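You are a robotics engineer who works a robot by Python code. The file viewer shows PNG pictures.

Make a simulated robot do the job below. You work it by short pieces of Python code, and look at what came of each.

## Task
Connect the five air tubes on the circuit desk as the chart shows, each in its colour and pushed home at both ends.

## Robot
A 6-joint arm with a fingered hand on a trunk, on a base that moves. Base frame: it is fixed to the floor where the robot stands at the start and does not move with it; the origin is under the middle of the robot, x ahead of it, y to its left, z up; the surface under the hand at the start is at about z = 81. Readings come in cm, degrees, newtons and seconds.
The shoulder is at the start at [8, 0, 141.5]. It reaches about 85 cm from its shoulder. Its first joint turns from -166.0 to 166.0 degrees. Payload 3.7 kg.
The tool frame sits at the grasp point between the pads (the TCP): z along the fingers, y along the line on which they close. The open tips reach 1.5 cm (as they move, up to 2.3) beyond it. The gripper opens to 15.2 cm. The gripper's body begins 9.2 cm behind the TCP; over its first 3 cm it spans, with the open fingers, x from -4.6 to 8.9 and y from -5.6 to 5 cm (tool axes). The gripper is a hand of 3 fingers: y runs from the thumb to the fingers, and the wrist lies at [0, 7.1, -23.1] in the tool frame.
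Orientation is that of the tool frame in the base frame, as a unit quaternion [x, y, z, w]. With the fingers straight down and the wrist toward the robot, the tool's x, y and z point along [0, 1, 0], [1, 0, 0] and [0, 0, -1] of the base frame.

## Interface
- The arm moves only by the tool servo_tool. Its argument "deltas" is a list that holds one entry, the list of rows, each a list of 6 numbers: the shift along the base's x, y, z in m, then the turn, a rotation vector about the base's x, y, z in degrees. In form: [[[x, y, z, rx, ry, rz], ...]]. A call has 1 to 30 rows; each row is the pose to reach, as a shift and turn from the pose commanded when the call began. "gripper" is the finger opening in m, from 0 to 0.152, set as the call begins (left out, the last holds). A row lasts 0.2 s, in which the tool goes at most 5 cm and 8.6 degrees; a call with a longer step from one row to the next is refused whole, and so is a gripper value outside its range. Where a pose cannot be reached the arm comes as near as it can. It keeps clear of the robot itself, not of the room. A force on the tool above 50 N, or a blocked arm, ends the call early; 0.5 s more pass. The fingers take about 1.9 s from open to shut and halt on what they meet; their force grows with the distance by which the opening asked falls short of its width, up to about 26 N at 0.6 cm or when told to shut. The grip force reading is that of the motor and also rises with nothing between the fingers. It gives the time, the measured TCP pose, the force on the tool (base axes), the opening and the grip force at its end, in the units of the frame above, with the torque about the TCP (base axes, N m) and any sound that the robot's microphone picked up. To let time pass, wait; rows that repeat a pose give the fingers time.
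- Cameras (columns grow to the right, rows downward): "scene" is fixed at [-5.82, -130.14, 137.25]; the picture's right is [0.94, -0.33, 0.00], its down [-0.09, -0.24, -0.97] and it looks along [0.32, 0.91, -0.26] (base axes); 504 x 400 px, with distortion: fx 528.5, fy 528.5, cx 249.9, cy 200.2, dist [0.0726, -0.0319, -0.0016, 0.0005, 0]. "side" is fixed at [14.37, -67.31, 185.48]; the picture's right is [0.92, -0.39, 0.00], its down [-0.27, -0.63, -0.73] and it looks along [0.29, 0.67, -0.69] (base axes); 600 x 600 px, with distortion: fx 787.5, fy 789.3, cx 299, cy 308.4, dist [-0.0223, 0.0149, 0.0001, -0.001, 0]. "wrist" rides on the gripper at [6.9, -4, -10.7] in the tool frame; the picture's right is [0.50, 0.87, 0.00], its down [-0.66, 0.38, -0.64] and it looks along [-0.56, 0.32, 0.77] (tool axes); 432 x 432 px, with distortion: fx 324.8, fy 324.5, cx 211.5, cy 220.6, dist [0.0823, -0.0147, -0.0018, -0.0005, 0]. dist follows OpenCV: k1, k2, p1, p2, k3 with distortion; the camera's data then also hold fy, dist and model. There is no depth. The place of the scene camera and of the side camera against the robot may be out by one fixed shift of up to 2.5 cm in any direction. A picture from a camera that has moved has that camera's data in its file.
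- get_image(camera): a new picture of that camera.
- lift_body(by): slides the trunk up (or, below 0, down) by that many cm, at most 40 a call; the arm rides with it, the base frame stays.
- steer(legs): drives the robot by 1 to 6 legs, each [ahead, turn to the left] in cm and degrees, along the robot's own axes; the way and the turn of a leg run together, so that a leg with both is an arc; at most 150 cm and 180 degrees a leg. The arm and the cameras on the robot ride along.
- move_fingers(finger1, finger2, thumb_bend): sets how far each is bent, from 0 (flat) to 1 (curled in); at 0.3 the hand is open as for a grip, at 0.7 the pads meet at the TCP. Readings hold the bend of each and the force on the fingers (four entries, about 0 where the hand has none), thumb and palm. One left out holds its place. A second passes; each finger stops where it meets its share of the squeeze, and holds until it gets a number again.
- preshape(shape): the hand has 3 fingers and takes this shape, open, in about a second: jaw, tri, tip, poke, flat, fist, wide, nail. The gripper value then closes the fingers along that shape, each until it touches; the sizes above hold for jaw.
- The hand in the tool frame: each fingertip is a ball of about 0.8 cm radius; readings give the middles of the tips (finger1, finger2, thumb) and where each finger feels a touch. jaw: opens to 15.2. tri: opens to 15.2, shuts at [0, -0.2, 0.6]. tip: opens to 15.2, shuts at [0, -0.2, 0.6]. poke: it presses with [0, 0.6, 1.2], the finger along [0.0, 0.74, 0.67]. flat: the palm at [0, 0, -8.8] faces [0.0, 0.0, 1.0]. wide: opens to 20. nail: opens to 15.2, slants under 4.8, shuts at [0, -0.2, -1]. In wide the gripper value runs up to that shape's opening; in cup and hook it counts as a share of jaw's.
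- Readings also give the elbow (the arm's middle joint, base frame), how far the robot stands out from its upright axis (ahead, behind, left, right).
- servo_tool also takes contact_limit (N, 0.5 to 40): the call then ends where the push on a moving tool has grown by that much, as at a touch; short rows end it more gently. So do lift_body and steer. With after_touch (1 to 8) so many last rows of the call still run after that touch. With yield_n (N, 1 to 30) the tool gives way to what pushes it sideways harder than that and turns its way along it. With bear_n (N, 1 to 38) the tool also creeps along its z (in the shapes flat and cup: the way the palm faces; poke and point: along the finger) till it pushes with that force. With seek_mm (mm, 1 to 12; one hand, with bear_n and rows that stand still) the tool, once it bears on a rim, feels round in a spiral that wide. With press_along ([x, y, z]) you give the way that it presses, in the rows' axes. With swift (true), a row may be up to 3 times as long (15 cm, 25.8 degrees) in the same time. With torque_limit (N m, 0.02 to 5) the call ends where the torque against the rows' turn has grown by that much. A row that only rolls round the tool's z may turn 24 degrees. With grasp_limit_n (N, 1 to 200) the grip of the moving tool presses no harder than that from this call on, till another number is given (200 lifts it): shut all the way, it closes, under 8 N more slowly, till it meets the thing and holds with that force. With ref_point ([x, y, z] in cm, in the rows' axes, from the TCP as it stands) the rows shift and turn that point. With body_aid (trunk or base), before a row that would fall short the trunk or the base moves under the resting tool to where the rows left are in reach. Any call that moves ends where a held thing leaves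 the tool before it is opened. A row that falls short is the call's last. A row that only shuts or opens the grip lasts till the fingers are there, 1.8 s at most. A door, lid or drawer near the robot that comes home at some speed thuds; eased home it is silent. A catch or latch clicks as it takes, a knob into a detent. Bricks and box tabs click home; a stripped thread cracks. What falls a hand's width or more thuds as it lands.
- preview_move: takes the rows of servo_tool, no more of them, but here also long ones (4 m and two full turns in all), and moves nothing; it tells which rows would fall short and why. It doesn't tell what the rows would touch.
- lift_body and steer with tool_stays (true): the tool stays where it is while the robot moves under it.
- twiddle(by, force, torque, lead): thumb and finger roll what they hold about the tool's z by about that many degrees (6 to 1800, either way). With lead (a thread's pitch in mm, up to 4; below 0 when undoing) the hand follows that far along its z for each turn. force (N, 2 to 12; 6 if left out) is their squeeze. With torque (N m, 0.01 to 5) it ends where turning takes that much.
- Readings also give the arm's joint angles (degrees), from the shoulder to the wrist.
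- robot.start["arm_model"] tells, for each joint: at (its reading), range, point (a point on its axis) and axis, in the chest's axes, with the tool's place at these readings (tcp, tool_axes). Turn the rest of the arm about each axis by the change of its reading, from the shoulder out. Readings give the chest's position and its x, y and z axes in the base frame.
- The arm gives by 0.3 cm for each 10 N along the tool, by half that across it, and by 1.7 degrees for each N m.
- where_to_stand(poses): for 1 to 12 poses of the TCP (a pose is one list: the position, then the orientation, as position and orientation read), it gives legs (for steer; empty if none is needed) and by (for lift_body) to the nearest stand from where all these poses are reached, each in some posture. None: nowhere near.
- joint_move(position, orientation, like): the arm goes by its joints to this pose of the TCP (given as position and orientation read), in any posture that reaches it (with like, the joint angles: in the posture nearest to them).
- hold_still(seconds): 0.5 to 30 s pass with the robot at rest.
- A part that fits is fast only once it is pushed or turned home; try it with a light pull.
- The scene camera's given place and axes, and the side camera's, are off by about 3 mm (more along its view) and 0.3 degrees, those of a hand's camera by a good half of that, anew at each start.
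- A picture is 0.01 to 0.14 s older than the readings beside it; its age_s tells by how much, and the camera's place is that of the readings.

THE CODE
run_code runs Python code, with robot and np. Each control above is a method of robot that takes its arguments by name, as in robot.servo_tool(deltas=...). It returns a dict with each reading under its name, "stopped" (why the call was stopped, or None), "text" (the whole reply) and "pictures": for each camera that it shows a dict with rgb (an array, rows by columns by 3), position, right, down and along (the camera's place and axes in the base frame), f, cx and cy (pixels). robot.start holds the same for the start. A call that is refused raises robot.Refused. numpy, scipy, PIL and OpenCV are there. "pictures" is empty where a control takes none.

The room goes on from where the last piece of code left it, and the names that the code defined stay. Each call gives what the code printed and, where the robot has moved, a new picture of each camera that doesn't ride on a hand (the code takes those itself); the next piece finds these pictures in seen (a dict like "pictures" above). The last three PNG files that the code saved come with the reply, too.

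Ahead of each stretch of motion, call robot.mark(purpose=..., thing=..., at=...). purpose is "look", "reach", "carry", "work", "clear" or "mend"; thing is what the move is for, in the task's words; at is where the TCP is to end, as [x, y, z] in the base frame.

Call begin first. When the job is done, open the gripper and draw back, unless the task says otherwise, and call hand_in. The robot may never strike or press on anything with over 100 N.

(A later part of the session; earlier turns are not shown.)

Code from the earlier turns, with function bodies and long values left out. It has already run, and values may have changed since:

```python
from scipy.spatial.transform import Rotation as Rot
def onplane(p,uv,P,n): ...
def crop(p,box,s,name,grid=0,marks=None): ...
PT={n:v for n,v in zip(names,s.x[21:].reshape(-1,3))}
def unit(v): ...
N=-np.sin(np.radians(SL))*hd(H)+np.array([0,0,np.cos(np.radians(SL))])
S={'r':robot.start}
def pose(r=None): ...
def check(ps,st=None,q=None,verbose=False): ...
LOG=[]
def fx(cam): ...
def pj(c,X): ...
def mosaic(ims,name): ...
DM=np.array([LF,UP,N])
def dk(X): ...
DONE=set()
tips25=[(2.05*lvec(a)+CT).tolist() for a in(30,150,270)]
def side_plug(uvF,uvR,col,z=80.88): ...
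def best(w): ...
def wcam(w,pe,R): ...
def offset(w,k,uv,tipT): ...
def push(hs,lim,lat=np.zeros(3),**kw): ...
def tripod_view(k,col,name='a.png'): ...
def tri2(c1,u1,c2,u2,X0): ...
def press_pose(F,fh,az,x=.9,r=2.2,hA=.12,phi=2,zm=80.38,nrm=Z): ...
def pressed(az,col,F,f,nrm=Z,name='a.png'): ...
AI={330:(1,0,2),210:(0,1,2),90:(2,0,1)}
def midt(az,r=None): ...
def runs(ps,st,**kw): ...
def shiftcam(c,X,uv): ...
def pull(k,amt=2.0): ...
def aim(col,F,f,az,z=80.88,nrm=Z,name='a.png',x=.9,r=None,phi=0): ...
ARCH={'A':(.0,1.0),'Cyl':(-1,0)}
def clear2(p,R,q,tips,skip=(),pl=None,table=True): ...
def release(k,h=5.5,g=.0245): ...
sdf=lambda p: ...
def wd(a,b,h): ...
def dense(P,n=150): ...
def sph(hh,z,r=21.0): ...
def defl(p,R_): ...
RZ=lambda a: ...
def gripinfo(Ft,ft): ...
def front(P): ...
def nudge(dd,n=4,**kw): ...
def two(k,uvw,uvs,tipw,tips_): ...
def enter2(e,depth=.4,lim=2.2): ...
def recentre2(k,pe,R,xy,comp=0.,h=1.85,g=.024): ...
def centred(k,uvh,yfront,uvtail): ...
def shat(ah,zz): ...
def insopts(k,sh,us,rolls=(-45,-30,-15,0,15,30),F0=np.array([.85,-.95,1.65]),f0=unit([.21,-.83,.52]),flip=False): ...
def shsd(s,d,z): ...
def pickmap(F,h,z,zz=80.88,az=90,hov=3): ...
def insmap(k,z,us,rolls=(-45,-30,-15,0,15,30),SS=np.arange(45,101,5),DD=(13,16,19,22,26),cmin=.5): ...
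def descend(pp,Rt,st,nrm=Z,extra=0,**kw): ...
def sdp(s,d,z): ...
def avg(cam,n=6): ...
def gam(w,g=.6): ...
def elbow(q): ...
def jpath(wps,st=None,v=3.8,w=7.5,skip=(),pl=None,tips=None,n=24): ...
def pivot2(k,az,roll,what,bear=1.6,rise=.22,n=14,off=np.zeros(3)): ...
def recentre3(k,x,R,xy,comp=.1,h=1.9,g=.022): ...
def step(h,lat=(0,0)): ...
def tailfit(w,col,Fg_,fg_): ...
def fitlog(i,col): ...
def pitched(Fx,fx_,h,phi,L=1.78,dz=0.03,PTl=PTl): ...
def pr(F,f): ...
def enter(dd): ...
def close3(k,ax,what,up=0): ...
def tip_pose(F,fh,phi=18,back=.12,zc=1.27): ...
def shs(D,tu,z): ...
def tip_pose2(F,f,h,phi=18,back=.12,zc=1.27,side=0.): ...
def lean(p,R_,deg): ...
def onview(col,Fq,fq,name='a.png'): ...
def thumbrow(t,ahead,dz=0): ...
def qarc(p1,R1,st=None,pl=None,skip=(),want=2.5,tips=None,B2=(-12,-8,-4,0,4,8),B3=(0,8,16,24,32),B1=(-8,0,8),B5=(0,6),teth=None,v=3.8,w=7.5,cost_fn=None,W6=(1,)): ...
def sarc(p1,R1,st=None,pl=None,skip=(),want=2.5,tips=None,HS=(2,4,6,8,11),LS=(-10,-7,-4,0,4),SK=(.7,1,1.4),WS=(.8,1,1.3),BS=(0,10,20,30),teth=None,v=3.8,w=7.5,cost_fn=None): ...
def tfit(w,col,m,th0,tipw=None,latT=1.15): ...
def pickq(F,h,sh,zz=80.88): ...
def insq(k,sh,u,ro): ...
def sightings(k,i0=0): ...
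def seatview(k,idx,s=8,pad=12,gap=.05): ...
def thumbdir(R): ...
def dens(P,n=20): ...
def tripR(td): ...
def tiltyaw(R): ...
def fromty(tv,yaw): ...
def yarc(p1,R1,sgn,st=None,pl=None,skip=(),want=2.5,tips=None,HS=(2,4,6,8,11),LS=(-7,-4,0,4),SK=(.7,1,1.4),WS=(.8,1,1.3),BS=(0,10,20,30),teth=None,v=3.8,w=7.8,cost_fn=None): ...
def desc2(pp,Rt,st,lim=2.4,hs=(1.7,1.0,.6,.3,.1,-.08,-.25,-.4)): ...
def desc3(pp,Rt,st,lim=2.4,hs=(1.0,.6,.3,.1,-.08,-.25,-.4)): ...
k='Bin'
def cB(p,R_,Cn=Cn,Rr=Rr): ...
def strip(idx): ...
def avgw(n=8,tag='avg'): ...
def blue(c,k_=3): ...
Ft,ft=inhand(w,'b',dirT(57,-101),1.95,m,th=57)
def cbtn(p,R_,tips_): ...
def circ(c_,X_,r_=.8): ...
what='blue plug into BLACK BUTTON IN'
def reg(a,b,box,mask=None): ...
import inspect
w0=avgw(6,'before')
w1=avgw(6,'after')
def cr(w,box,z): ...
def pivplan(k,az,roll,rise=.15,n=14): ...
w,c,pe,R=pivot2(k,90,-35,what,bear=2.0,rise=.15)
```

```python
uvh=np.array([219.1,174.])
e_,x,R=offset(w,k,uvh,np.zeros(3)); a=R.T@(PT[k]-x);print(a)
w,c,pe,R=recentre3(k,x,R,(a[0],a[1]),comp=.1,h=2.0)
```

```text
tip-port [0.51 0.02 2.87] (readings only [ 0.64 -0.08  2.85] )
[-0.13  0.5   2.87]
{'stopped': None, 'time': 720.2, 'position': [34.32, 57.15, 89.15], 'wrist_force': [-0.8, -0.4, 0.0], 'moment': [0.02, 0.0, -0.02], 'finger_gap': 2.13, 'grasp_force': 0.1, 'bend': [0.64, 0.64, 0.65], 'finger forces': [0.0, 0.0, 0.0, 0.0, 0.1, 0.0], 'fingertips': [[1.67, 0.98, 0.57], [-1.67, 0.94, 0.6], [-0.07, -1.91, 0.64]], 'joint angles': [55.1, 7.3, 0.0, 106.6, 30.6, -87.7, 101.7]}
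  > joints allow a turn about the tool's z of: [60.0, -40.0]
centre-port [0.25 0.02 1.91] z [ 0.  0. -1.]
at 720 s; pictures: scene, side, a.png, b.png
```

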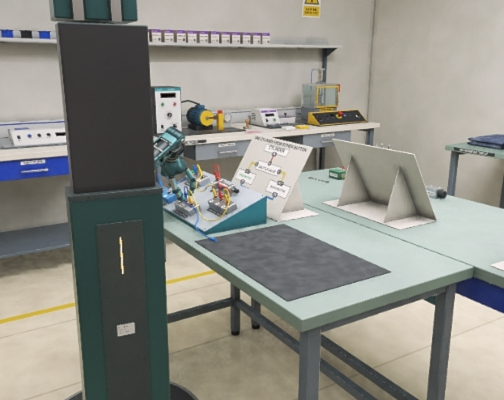

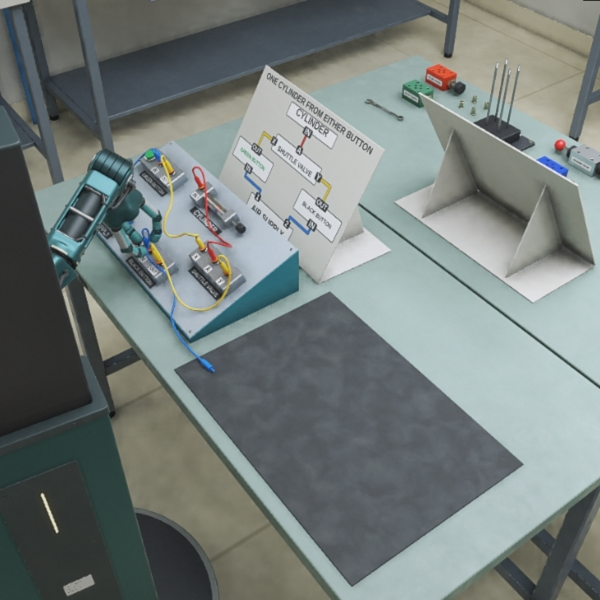

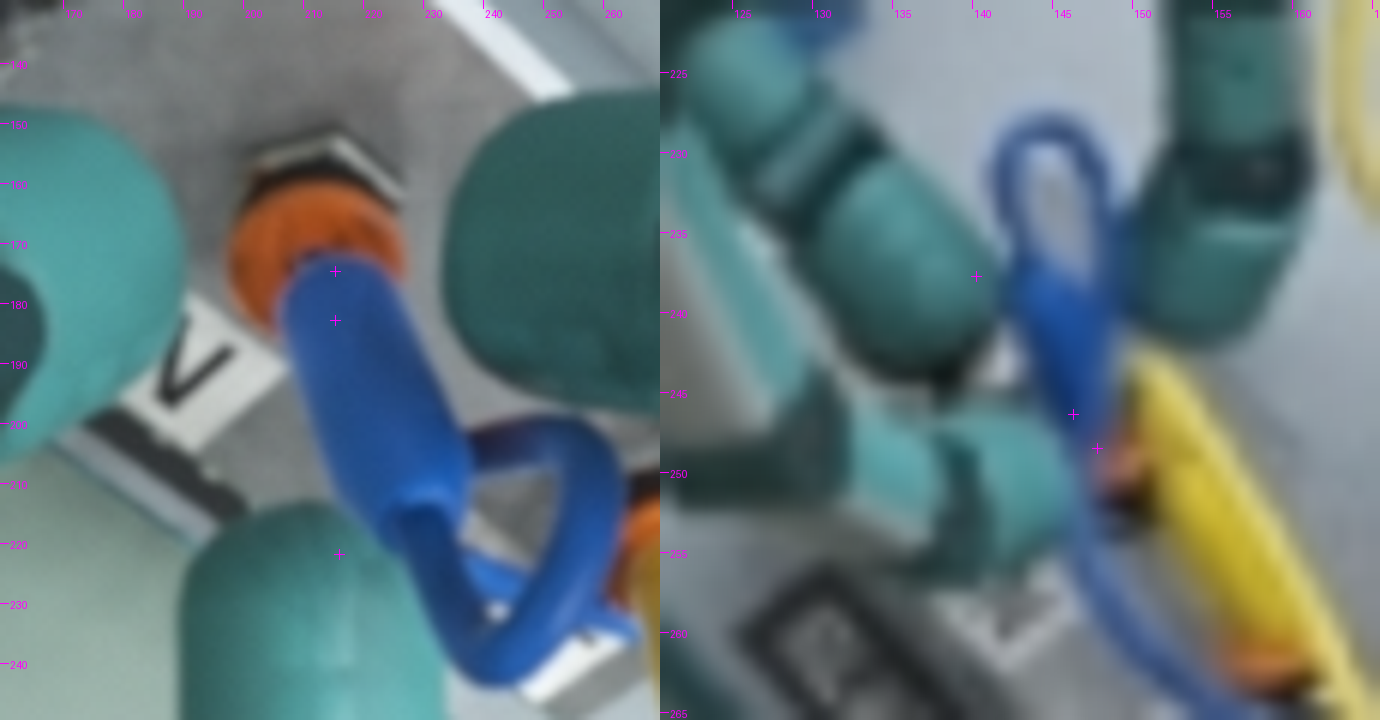

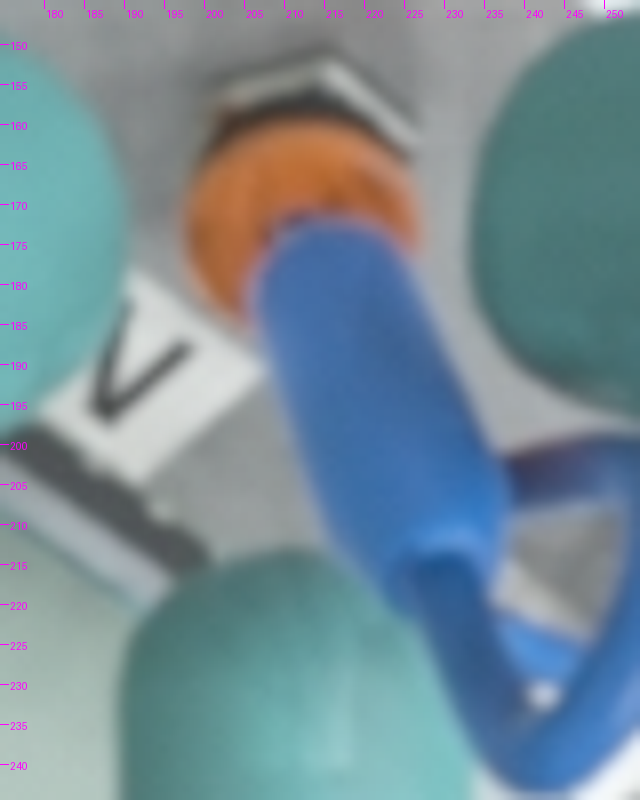

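```python
ax=centred(k,np.array([212.2,172.3]),171.3,np.array([229.,215.]))
sd_=fx('side')
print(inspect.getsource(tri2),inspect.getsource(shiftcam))
from scipy.interpolate import interp1d
poly=np.array([(143,236),(142,231),(144.5,228.5),(148,230.5),(149.3,235),(148.5,241),(147,247),(146.5,253),(148,258),(152,262),(157,266)],float)
tt=np.linspace(0,len(poly)-1,200);PP=interp1d(np.arange(len(poly)),poly,axis=0)(tt)
print(pj(sd_,PT[k]))
for uv in [(229,216),(242,240),(256,222),(257,205),(247,203),(239,205),(240,225),(262,234)]:
    out=[]
    for h in np.arange(-3,7,.05):
        P=onplane(c,np.array(uv,float),PT[k]+h*N,N);u_=pj(sd_,P)[0];dd=np.linalg.norm(PP-u_,axis=1);out.append((dd.min(),h,tt[dd.argmin()],R.T@(P-pe)))
    ds=np.array([o[0] for o in out]);idx=[i for i in range(1,len(ds)-1) if ds[i]<=ds[i-1] and ds[i]<=ds[i+1] and ds[i]<2]
    print(uv,[(round(out[i][0],1),round(out[i][1],2),round(out[i][2],1),out[i][3].round(2).tolist()) for i in idx])
```

```text
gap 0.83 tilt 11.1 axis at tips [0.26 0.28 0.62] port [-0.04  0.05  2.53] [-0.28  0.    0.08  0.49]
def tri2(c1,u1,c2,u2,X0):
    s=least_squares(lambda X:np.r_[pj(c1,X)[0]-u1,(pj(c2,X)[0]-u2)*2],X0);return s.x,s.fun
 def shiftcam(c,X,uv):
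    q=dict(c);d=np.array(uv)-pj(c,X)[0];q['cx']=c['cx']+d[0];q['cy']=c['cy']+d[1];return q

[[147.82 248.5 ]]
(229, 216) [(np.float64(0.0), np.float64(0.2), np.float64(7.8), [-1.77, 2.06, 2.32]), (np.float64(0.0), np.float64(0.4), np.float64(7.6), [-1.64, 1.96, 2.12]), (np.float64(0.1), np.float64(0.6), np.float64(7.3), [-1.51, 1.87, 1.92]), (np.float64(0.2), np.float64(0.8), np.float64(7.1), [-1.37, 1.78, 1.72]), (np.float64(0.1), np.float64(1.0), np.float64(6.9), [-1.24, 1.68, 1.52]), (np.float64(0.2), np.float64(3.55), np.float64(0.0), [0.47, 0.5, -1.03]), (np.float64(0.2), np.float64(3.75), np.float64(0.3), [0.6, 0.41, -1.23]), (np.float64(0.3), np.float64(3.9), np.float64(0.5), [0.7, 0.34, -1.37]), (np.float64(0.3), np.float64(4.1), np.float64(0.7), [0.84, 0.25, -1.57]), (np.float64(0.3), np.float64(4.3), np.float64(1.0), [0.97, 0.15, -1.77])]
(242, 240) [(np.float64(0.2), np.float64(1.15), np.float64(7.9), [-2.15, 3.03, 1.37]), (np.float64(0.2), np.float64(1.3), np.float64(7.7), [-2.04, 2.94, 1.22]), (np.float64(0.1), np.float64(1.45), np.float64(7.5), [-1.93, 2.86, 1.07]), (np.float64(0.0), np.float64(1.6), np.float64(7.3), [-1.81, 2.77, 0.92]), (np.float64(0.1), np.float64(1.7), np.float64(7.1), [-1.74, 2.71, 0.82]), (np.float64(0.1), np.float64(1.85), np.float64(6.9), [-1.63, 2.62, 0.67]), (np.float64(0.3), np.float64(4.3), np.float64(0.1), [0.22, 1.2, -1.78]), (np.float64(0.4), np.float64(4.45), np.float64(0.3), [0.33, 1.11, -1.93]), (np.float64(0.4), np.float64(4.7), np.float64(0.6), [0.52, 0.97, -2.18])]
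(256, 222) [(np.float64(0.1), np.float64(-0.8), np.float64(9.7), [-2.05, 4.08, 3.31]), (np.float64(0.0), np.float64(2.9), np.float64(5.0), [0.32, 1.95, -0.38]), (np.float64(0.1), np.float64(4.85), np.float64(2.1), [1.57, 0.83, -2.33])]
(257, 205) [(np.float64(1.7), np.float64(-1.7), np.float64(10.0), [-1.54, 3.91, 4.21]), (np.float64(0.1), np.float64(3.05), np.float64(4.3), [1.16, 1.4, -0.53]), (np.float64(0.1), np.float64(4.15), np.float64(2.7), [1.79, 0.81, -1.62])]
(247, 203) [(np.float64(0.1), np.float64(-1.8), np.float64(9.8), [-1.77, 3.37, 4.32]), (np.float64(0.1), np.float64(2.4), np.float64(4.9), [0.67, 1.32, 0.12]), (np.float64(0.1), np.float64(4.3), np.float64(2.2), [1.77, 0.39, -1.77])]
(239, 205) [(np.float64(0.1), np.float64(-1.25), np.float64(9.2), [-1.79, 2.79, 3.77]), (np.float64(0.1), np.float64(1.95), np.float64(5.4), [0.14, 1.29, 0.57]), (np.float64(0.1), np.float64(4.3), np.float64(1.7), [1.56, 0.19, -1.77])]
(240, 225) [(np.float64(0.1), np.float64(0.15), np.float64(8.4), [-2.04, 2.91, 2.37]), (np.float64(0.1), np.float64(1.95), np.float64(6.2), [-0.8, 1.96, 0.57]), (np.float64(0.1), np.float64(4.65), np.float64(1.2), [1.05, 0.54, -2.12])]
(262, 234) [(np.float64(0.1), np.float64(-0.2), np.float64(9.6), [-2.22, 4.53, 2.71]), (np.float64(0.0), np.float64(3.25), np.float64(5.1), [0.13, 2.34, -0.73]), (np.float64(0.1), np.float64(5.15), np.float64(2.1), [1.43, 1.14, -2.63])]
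at 720 s; pictures: none, as the robot has not moved
```

```python
r=close3(k,ax*np.array([.9,.9,1]),what,up=0)
w,c,pe,R=tripod_view(k,None);crop(gam(w,.7),(175,145,255,245),8,'b.png',5)
```

```text
{'stopped': None, 'time': 721.9, 'position': [34.62, 56.91, 89.22], 'wrist_force': [-1.3, -0.2, -0.4], 'moment': [0.0, 0.06, 0.04], 'finger_gap': 0.23, 'grasp_force': 25.5, 'bend': [0.69, 0.68, 0.69], 'finger forces': [21.8, 23.7, 0.0, 0.0, 25.1, 0.0], 'fingertips': [[0.98, 0.58, 0.63], [-0.98, 0.64, 0.69], [0.03, -0.99, 0.53]], 'joint angles': [55.7, 7.5, 0.0, 106.5, 31.0, -88.1, 101.2]}
  > mean force: [-0.9, 0.62, 0.01]
  > touch: [[0.39, 0.24, 0.65], [-0.46, 0.31, 0.76], [-0.04, -0.43, 0.51]]
  > joints allow a turn about the tool's z of: [60.0, -40.0]
[ 0.1  -1.37  0.07]
centre-port [-0.09  0.28  1.88] z [ 0. -0. -1.]
at 722 s; pictures: scene, side, a.png, b.png
```

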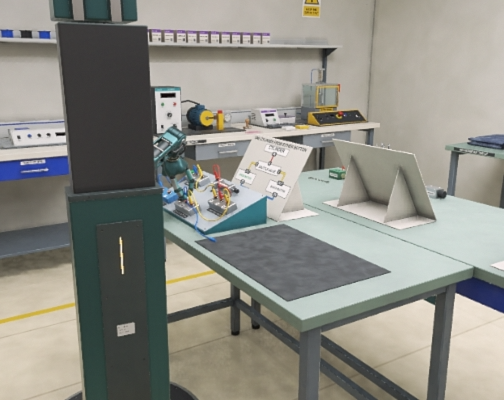

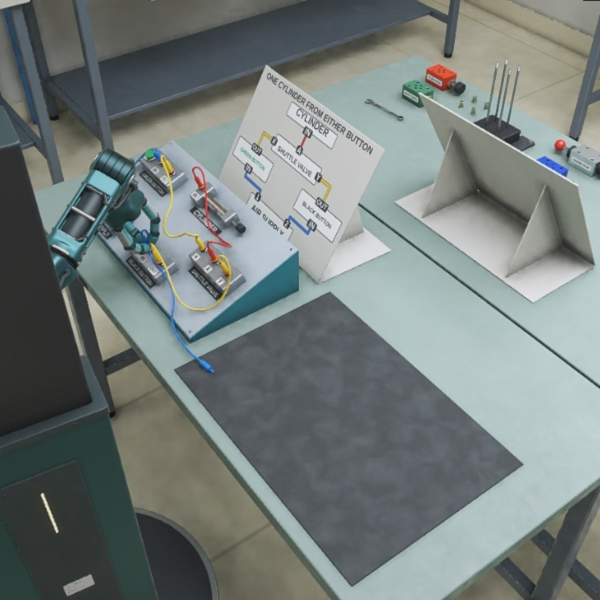

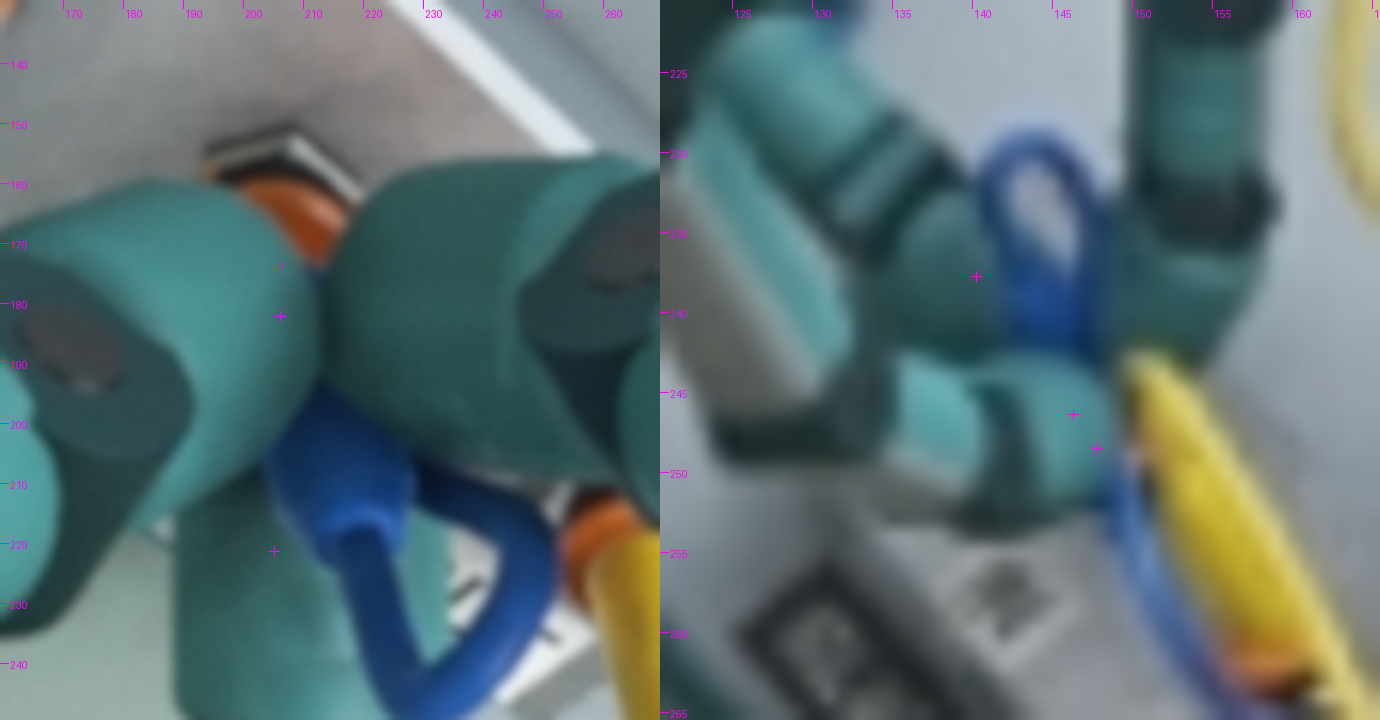

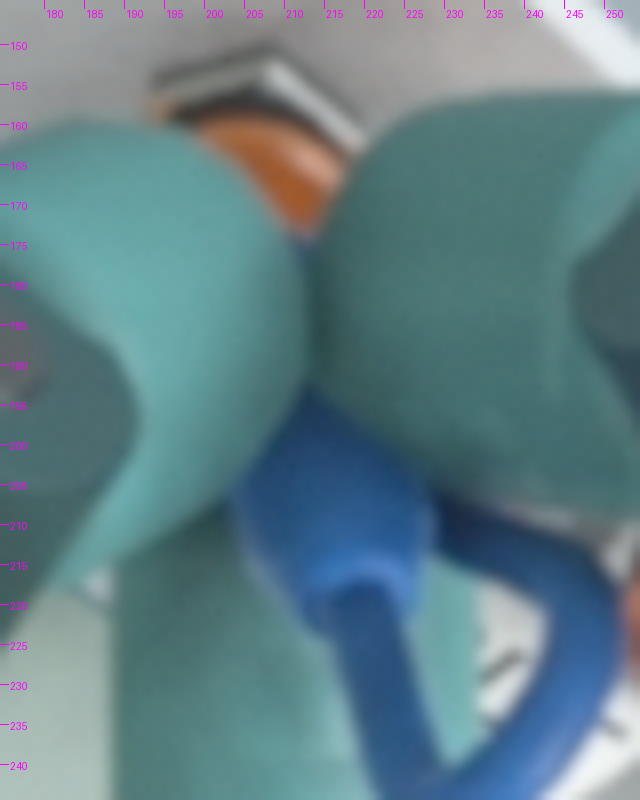

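```python
e_,x,R=offset(w,k,np.array([205.2,171.5]),np.zeros(3)); a=R.T@(PT[k]-x);print(a)
lat=R@np.array([a[0],a[1]-.03,0]);lat-=(lat@N)*N;print(lat@DM.T)
robot.mark(purpose='work',thing=what,at=(pose()[0]+lat-1.0*N).tolist())
h0=dk(pose()[0])[0,2]
r=push([-.05,-.3,-.7,-1.1,-1.5,-1.8,-2,-2],26,lat)
print(r['text'][-300:]);print(np.array(r['wrist_force'])@DM.T,dk(pose()[0])[0,2]-h0)
w,c,pe,R=tripod_view(k,None)
```

```text
tip-port [-0.2   0.24  2.56] (readings only [-0.09  0.28  2.5 ] )
[-0.19 -0.25  2.56]
[ 0.23 -0.25  0.  ]
{'stopped': None, 'time': 723.8, 'position': [34.6, 57.15, 88.55], 'wrist_force': [-9.7, -5.5, 20.1], 'moment': [-0.11, 0.03, -0.07], 'finger_gap': 0.29, 'grasp_force': 26.6, 'bend': [0.7, 0.69, 0.69], 'finger forces': [26.8, 32.0, 0.0, 0.0, 29.1, 0.0], 'fingertips': [[0.8, 0.51, 0.59], [-1.06, 0.57, 0.62], [0.08, -0.79, 0.54]], 'joint angles': [55.4, 7.7, 0.0, 103.9, 30.8, -85.6, 100.1]}
  > touch: [[0.51, 0.26, 0.47], [-0.5, 0.42, 0.62], [0.02, -0.27, 0.66]]
  > joints allow a turn about the tool's z of: [60.0, -50.0]
  > heard: snap
n about the tool's z of: [60.0, -50.0]
trunk travel left (down, up): [-73.5, 10.5]
robot x, y, heading: [4.74, 20.11, 94.6]
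stands out: [42.9, 26.8, 30.4, 36.8]
chest position: [4.3, 19.58, 137.43]
chest axes: [[-0.0772, 0.997, 0.0027], [-0.997, -0.0772, -0.0035], [-0.0033, -0.003, 1.0]]
heard: snap
[-3.18 -3.17 22.54] -0.6413940421858675
centre-port [0.16 0.12 1.19] z [ 0.01  0.01 -1.  ]
at 724 s; pictures: scene, side, a.png
```

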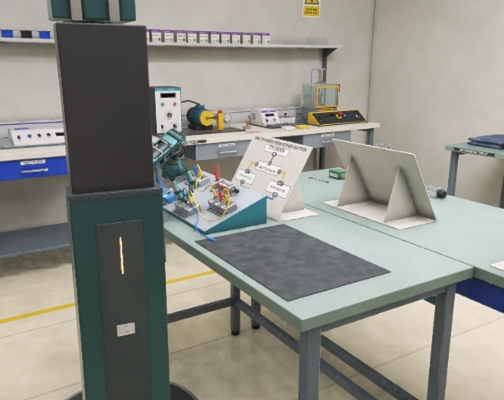

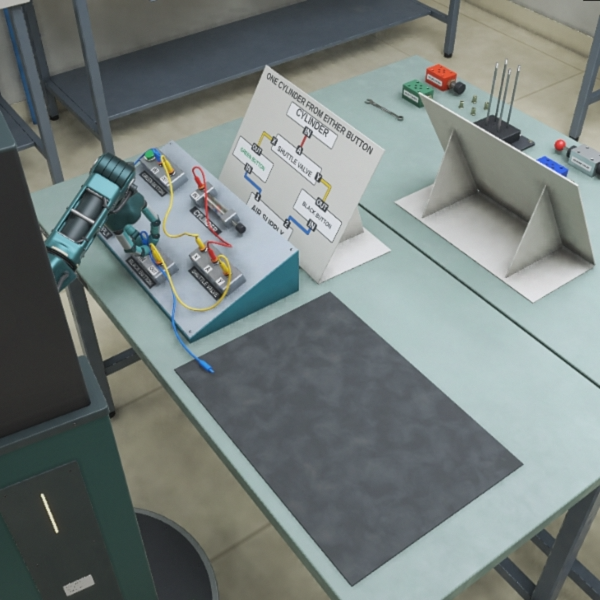

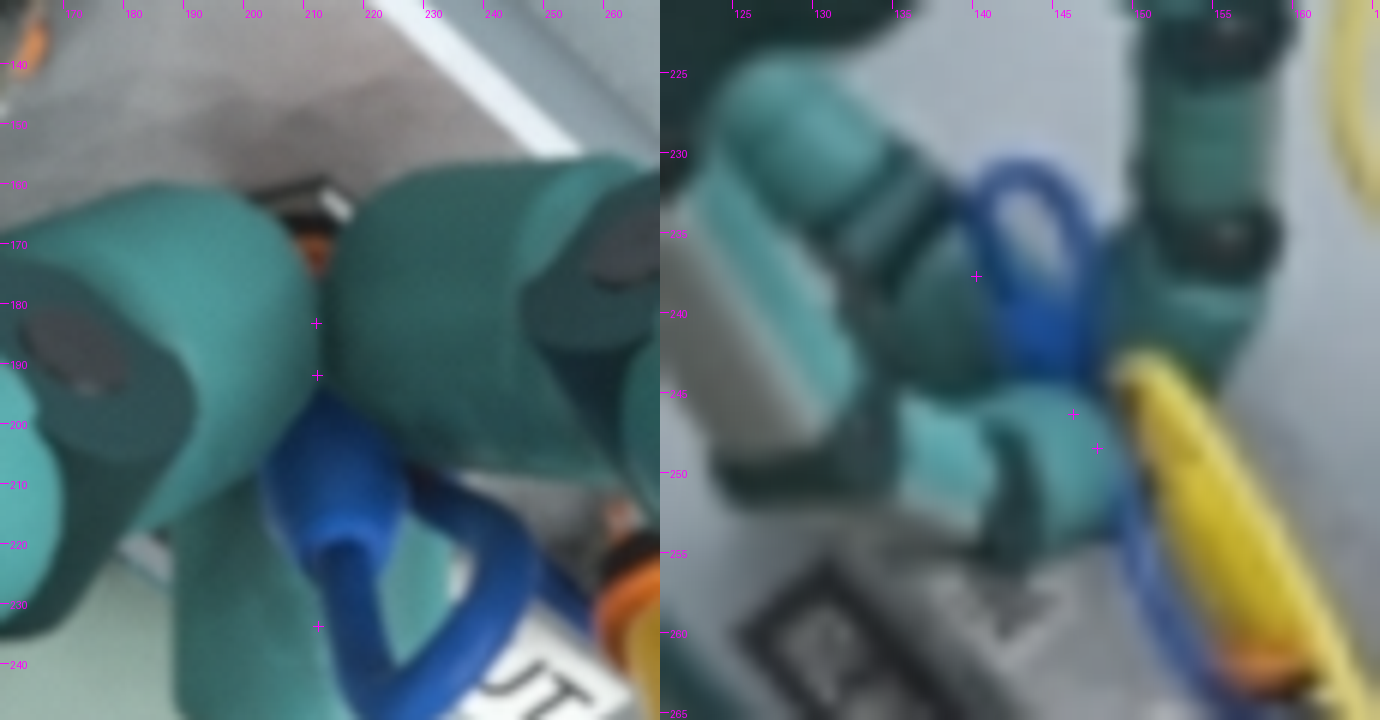

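```python
r=pull(k,(22.5+6.5)/14.8)
w,c,pe,R=tripod_view(k,None)
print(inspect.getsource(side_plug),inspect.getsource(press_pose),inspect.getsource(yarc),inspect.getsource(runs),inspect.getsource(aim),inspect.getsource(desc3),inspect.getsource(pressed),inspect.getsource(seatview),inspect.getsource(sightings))
```

```text
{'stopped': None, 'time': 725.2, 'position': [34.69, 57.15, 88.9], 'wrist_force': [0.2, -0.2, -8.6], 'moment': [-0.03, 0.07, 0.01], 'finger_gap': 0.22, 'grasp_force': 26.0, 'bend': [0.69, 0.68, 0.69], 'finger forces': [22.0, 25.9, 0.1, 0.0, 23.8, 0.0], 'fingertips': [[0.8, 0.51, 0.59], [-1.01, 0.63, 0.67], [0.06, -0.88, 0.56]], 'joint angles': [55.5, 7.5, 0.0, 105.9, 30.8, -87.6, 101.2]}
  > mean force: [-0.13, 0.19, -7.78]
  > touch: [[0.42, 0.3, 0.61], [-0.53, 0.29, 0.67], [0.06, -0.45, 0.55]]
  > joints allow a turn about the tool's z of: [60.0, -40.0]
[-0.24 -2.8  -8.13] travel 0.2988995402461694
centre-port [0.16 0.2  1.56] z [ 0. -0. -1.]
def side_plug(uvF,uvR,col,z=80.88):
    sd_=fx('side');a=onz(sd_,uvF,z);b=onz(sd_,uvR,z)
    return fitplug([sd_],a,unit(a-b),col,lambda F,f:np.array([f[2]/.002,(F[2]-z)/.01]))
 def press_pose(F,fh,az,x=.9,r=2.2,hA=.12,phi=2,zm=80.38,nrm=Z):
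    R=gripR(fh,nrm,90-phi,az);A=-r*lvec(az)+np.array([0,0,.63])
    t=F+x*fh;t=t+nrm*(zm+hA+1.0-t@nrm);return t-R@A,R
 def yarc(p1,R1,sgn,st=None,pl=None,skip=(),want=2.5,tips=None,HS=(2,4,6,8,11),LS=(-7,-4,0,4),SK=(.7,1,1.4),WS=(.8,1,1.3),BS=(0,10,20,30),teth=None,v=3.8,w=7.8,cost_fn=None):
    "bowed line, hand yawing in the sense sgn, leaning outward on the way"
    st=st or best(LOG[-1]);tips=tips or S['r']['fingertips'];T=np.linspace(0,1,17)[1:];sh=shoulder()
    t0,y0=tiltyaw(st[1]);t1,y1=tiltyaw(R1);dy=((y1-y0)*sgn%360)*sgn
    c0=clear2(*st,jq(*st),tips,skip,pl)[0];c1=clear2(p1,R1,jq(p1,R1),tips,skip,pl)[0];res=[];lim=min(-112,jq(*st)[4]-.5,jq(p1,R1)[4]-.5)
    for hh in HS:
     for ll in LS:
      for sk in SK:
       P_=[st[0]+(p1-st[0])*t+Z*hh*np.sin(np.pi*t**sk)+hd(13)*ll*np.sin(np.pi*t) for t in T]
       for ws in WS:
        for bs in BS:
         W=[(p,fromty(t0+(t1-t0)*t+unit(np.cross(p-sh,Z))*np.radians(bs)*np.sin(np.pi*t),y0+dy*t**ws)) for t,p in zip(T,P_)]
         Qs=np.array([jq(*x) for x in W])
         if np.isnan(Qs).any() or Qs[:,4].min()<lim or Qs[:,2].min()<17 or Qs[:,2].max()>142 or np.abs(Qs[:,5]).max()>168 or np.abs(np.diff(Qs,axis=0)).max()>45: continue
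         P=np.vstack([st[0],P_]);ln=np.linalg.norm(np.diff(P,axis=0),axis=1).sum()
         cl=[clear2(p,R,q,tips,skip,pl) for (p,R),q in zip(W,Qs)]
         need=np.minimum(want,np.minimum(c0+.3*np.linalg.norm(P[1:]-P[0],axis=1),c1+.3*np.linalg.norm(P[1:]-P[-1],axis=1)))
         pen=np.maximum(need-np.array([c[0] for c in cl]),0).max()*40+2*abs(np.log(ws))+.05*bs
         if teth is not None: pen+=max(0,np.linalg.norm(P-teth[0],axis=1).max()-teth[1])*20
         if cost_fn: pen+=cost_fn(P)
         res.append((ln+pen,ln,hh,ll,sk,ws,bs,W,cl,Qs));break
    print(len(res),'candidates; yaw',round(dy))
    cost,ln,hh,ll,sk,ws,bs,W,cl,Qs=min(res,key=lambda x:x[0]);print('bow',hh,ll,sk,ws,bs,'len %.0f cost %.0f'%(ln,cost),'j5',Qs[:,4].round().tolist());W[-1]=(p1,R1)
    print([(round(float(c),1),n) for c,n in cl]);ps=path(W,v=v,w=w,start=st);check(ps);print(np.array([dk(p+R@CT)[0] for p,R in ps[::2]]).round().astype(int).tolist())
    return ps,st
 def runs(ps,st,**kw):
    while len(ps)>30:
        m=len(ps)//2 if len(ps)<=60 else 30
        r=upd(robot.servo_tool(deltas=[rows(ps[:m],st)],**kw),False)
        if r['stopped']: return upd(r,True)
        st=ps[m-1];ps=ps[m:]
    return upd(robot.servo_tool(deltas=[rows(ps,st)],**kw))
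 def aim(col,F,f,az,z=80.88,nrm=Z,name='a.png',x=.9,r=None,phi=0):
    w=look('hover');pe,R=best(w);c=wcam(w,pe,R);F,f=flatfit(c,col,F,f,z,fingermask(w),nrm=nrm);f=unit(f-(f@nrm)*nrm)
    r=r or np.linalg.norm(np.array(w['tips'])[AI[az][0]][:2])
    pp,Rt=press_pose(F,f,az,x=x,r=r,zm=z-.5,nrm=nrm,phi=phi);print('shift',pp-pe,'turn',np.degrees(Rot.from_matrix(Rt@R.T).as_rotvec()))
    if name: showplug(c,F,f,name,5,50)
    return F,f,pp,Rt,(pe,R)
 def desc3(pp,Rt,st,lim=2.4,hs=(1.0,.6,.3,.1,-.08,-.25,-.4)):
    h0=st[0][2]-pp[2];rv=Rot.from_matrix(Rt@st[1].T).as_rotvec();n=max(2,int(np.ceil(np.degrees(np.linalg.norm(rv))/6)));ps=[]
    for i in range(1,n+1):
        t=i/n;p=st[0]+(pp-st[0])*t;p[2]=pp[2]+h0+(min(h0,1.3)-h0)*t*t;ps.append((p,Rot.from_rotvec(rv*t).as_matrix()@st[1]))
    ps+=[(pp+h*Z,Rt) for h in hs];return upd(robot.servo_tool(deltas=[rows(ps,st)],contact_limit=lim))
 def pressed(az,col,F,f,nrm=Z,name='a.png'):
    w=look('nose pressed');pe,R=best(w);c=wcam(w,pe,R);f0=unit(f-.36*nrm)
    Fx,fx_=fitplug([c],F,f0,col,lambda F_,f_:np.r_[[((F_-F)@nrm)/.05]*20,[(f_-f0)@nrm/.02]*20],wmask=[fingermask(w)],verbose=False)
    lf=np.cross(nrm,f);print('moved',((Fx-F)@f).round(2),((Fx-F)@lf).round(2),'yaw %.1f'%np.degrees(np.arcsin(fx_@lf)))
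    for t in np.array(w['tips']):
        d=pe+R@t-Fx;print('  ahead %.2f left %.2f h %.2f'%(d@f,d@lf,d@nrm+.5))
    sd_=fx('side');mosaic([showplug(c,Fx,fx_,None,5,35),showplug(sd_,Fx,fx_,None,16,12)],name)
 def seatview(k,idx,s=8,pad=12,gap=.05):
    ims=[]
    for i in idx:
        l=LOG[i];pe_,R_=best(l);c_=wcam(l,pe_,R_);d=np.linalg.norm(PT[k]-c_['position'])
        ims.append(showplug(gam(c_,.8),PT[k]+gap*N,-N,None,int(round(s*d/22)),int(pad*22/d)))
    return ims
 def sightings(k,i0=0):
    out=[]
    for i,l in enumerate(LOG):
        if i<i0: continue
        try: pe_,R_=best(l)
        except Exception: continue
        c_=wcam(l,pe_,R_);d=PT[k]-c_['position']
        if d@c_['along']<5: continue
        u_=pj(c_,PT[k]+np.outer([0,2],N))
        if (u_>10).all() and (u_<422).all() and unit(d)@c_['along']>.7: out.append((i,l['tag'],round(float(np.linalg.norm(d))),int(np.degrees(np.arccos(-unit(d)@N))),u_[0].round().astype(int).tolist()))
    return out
at 725 s; pictures: scene, side, a.png
```

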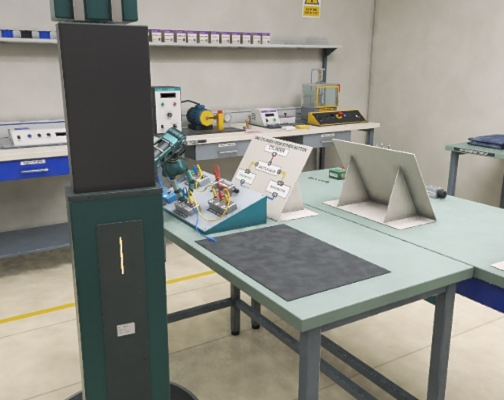

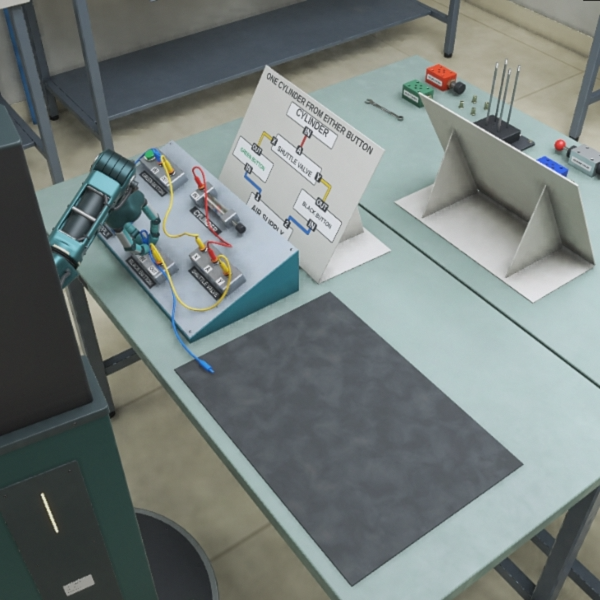

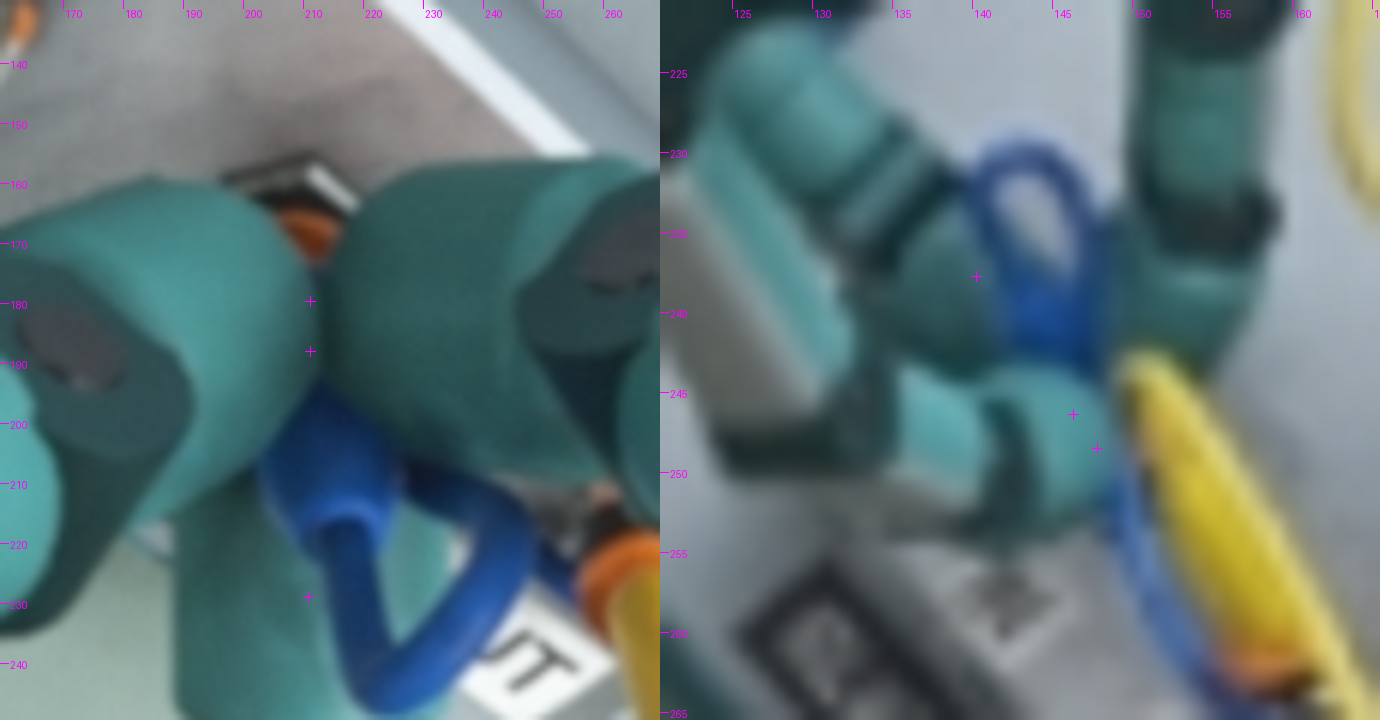

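```python
H_=onplane(c,np.array([208.2,176.6]),PT[k],N)
for g in (0,.1,.2,.4): print(g,pj(c,H_+(g+2.8)*N))
sd_=fx('side')
crop(sd_,(165,310,235,390),12,'a.png',5)
```

```text
0 [[207.43 214.34]]
0.1 [[207.4  215.91]]
0.2 [[207.37 217.51]]
0.4 [[207.3  220.75]]
at 725 s; pictures: a.png
```

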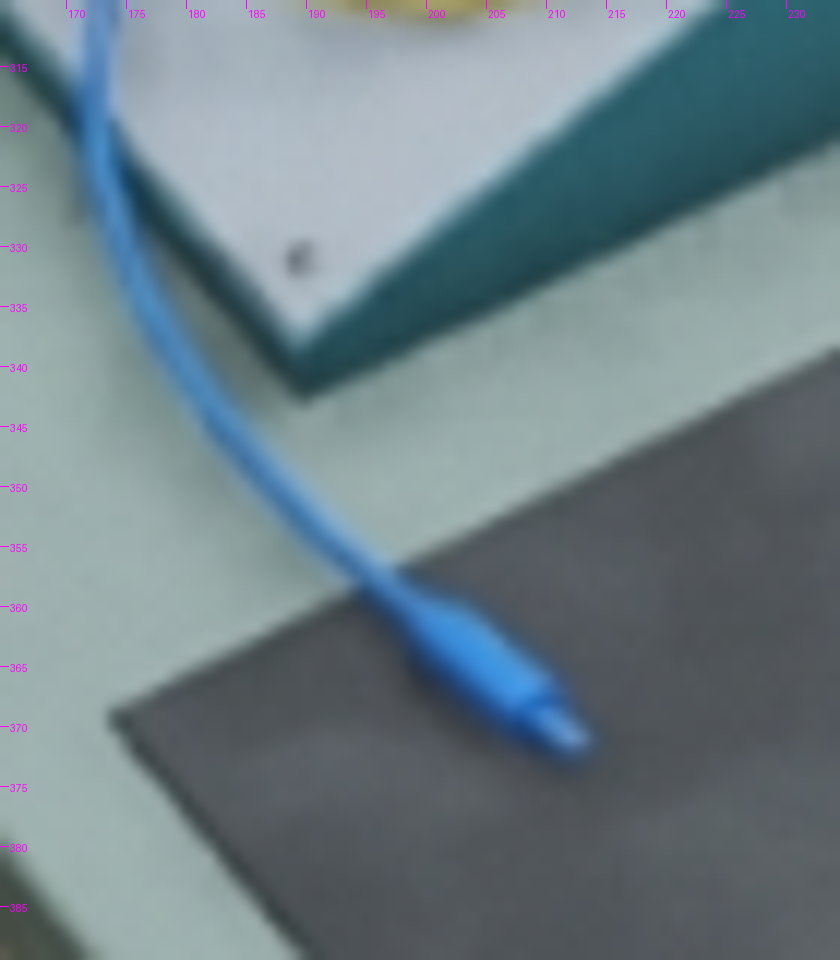

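```python
F,f=side_plug((209.3,368.3),(199,360.5),'b');print(F,f,sdf(F),np.degrees(np.arctan2(f[1],f[0])))
r=release(k,5.0)
DONE.add('Bin');ARCH['Bin']=(-0.6,0.0)
w=avgw(3,'released Bin');pe,R=best(w);c=wcam(w,pe,R)
sd_=fx('side')
mosaic([crop(gam(w,.8),(140,70,300,250),5,None,10),crop(sd_,(120,215,200,335),7.5,None,5)],'a.png')
```

```text
F [37.46 26.39 80.88] f [ 38.08 -92.47  -0.02] head -67.6 rms 0.6 {}
[37.46 26.39 80.88] [ 0.38 -0.92 -0.  ] (np.float64(57.863272211501446), np.float64(-8.197817709250419)) -67.6188675269519
{'stopped': None, 'time': 727.1, 'position': [32.88, 56.71, 93.36], 'wrist_force': [0.3, -0.3, -0.1], 'moment': [-0.04, 0.01, 0.0], 'finger_gap': 2.49, 'grasp_force': 0.1, 'bend': [0.63, 0.63, 0.63], 'finger forces': [0.0, 0.0, 0.1, 0.0, 0.0, 0.1], 'fingertips': [[1.78, 1.02, 0.68], [-1.81, 1.0, 0.66], [0.03, -2.08, 0.62]], 'joint angles': [54.0, 7.7, 0.0, 115.7, 30.3, -95.4, 107.2]}
  > joints allow a turn about the tool's z of: [60.0, -30.0]
at 727 s; pictures: scene, side, a.png
```

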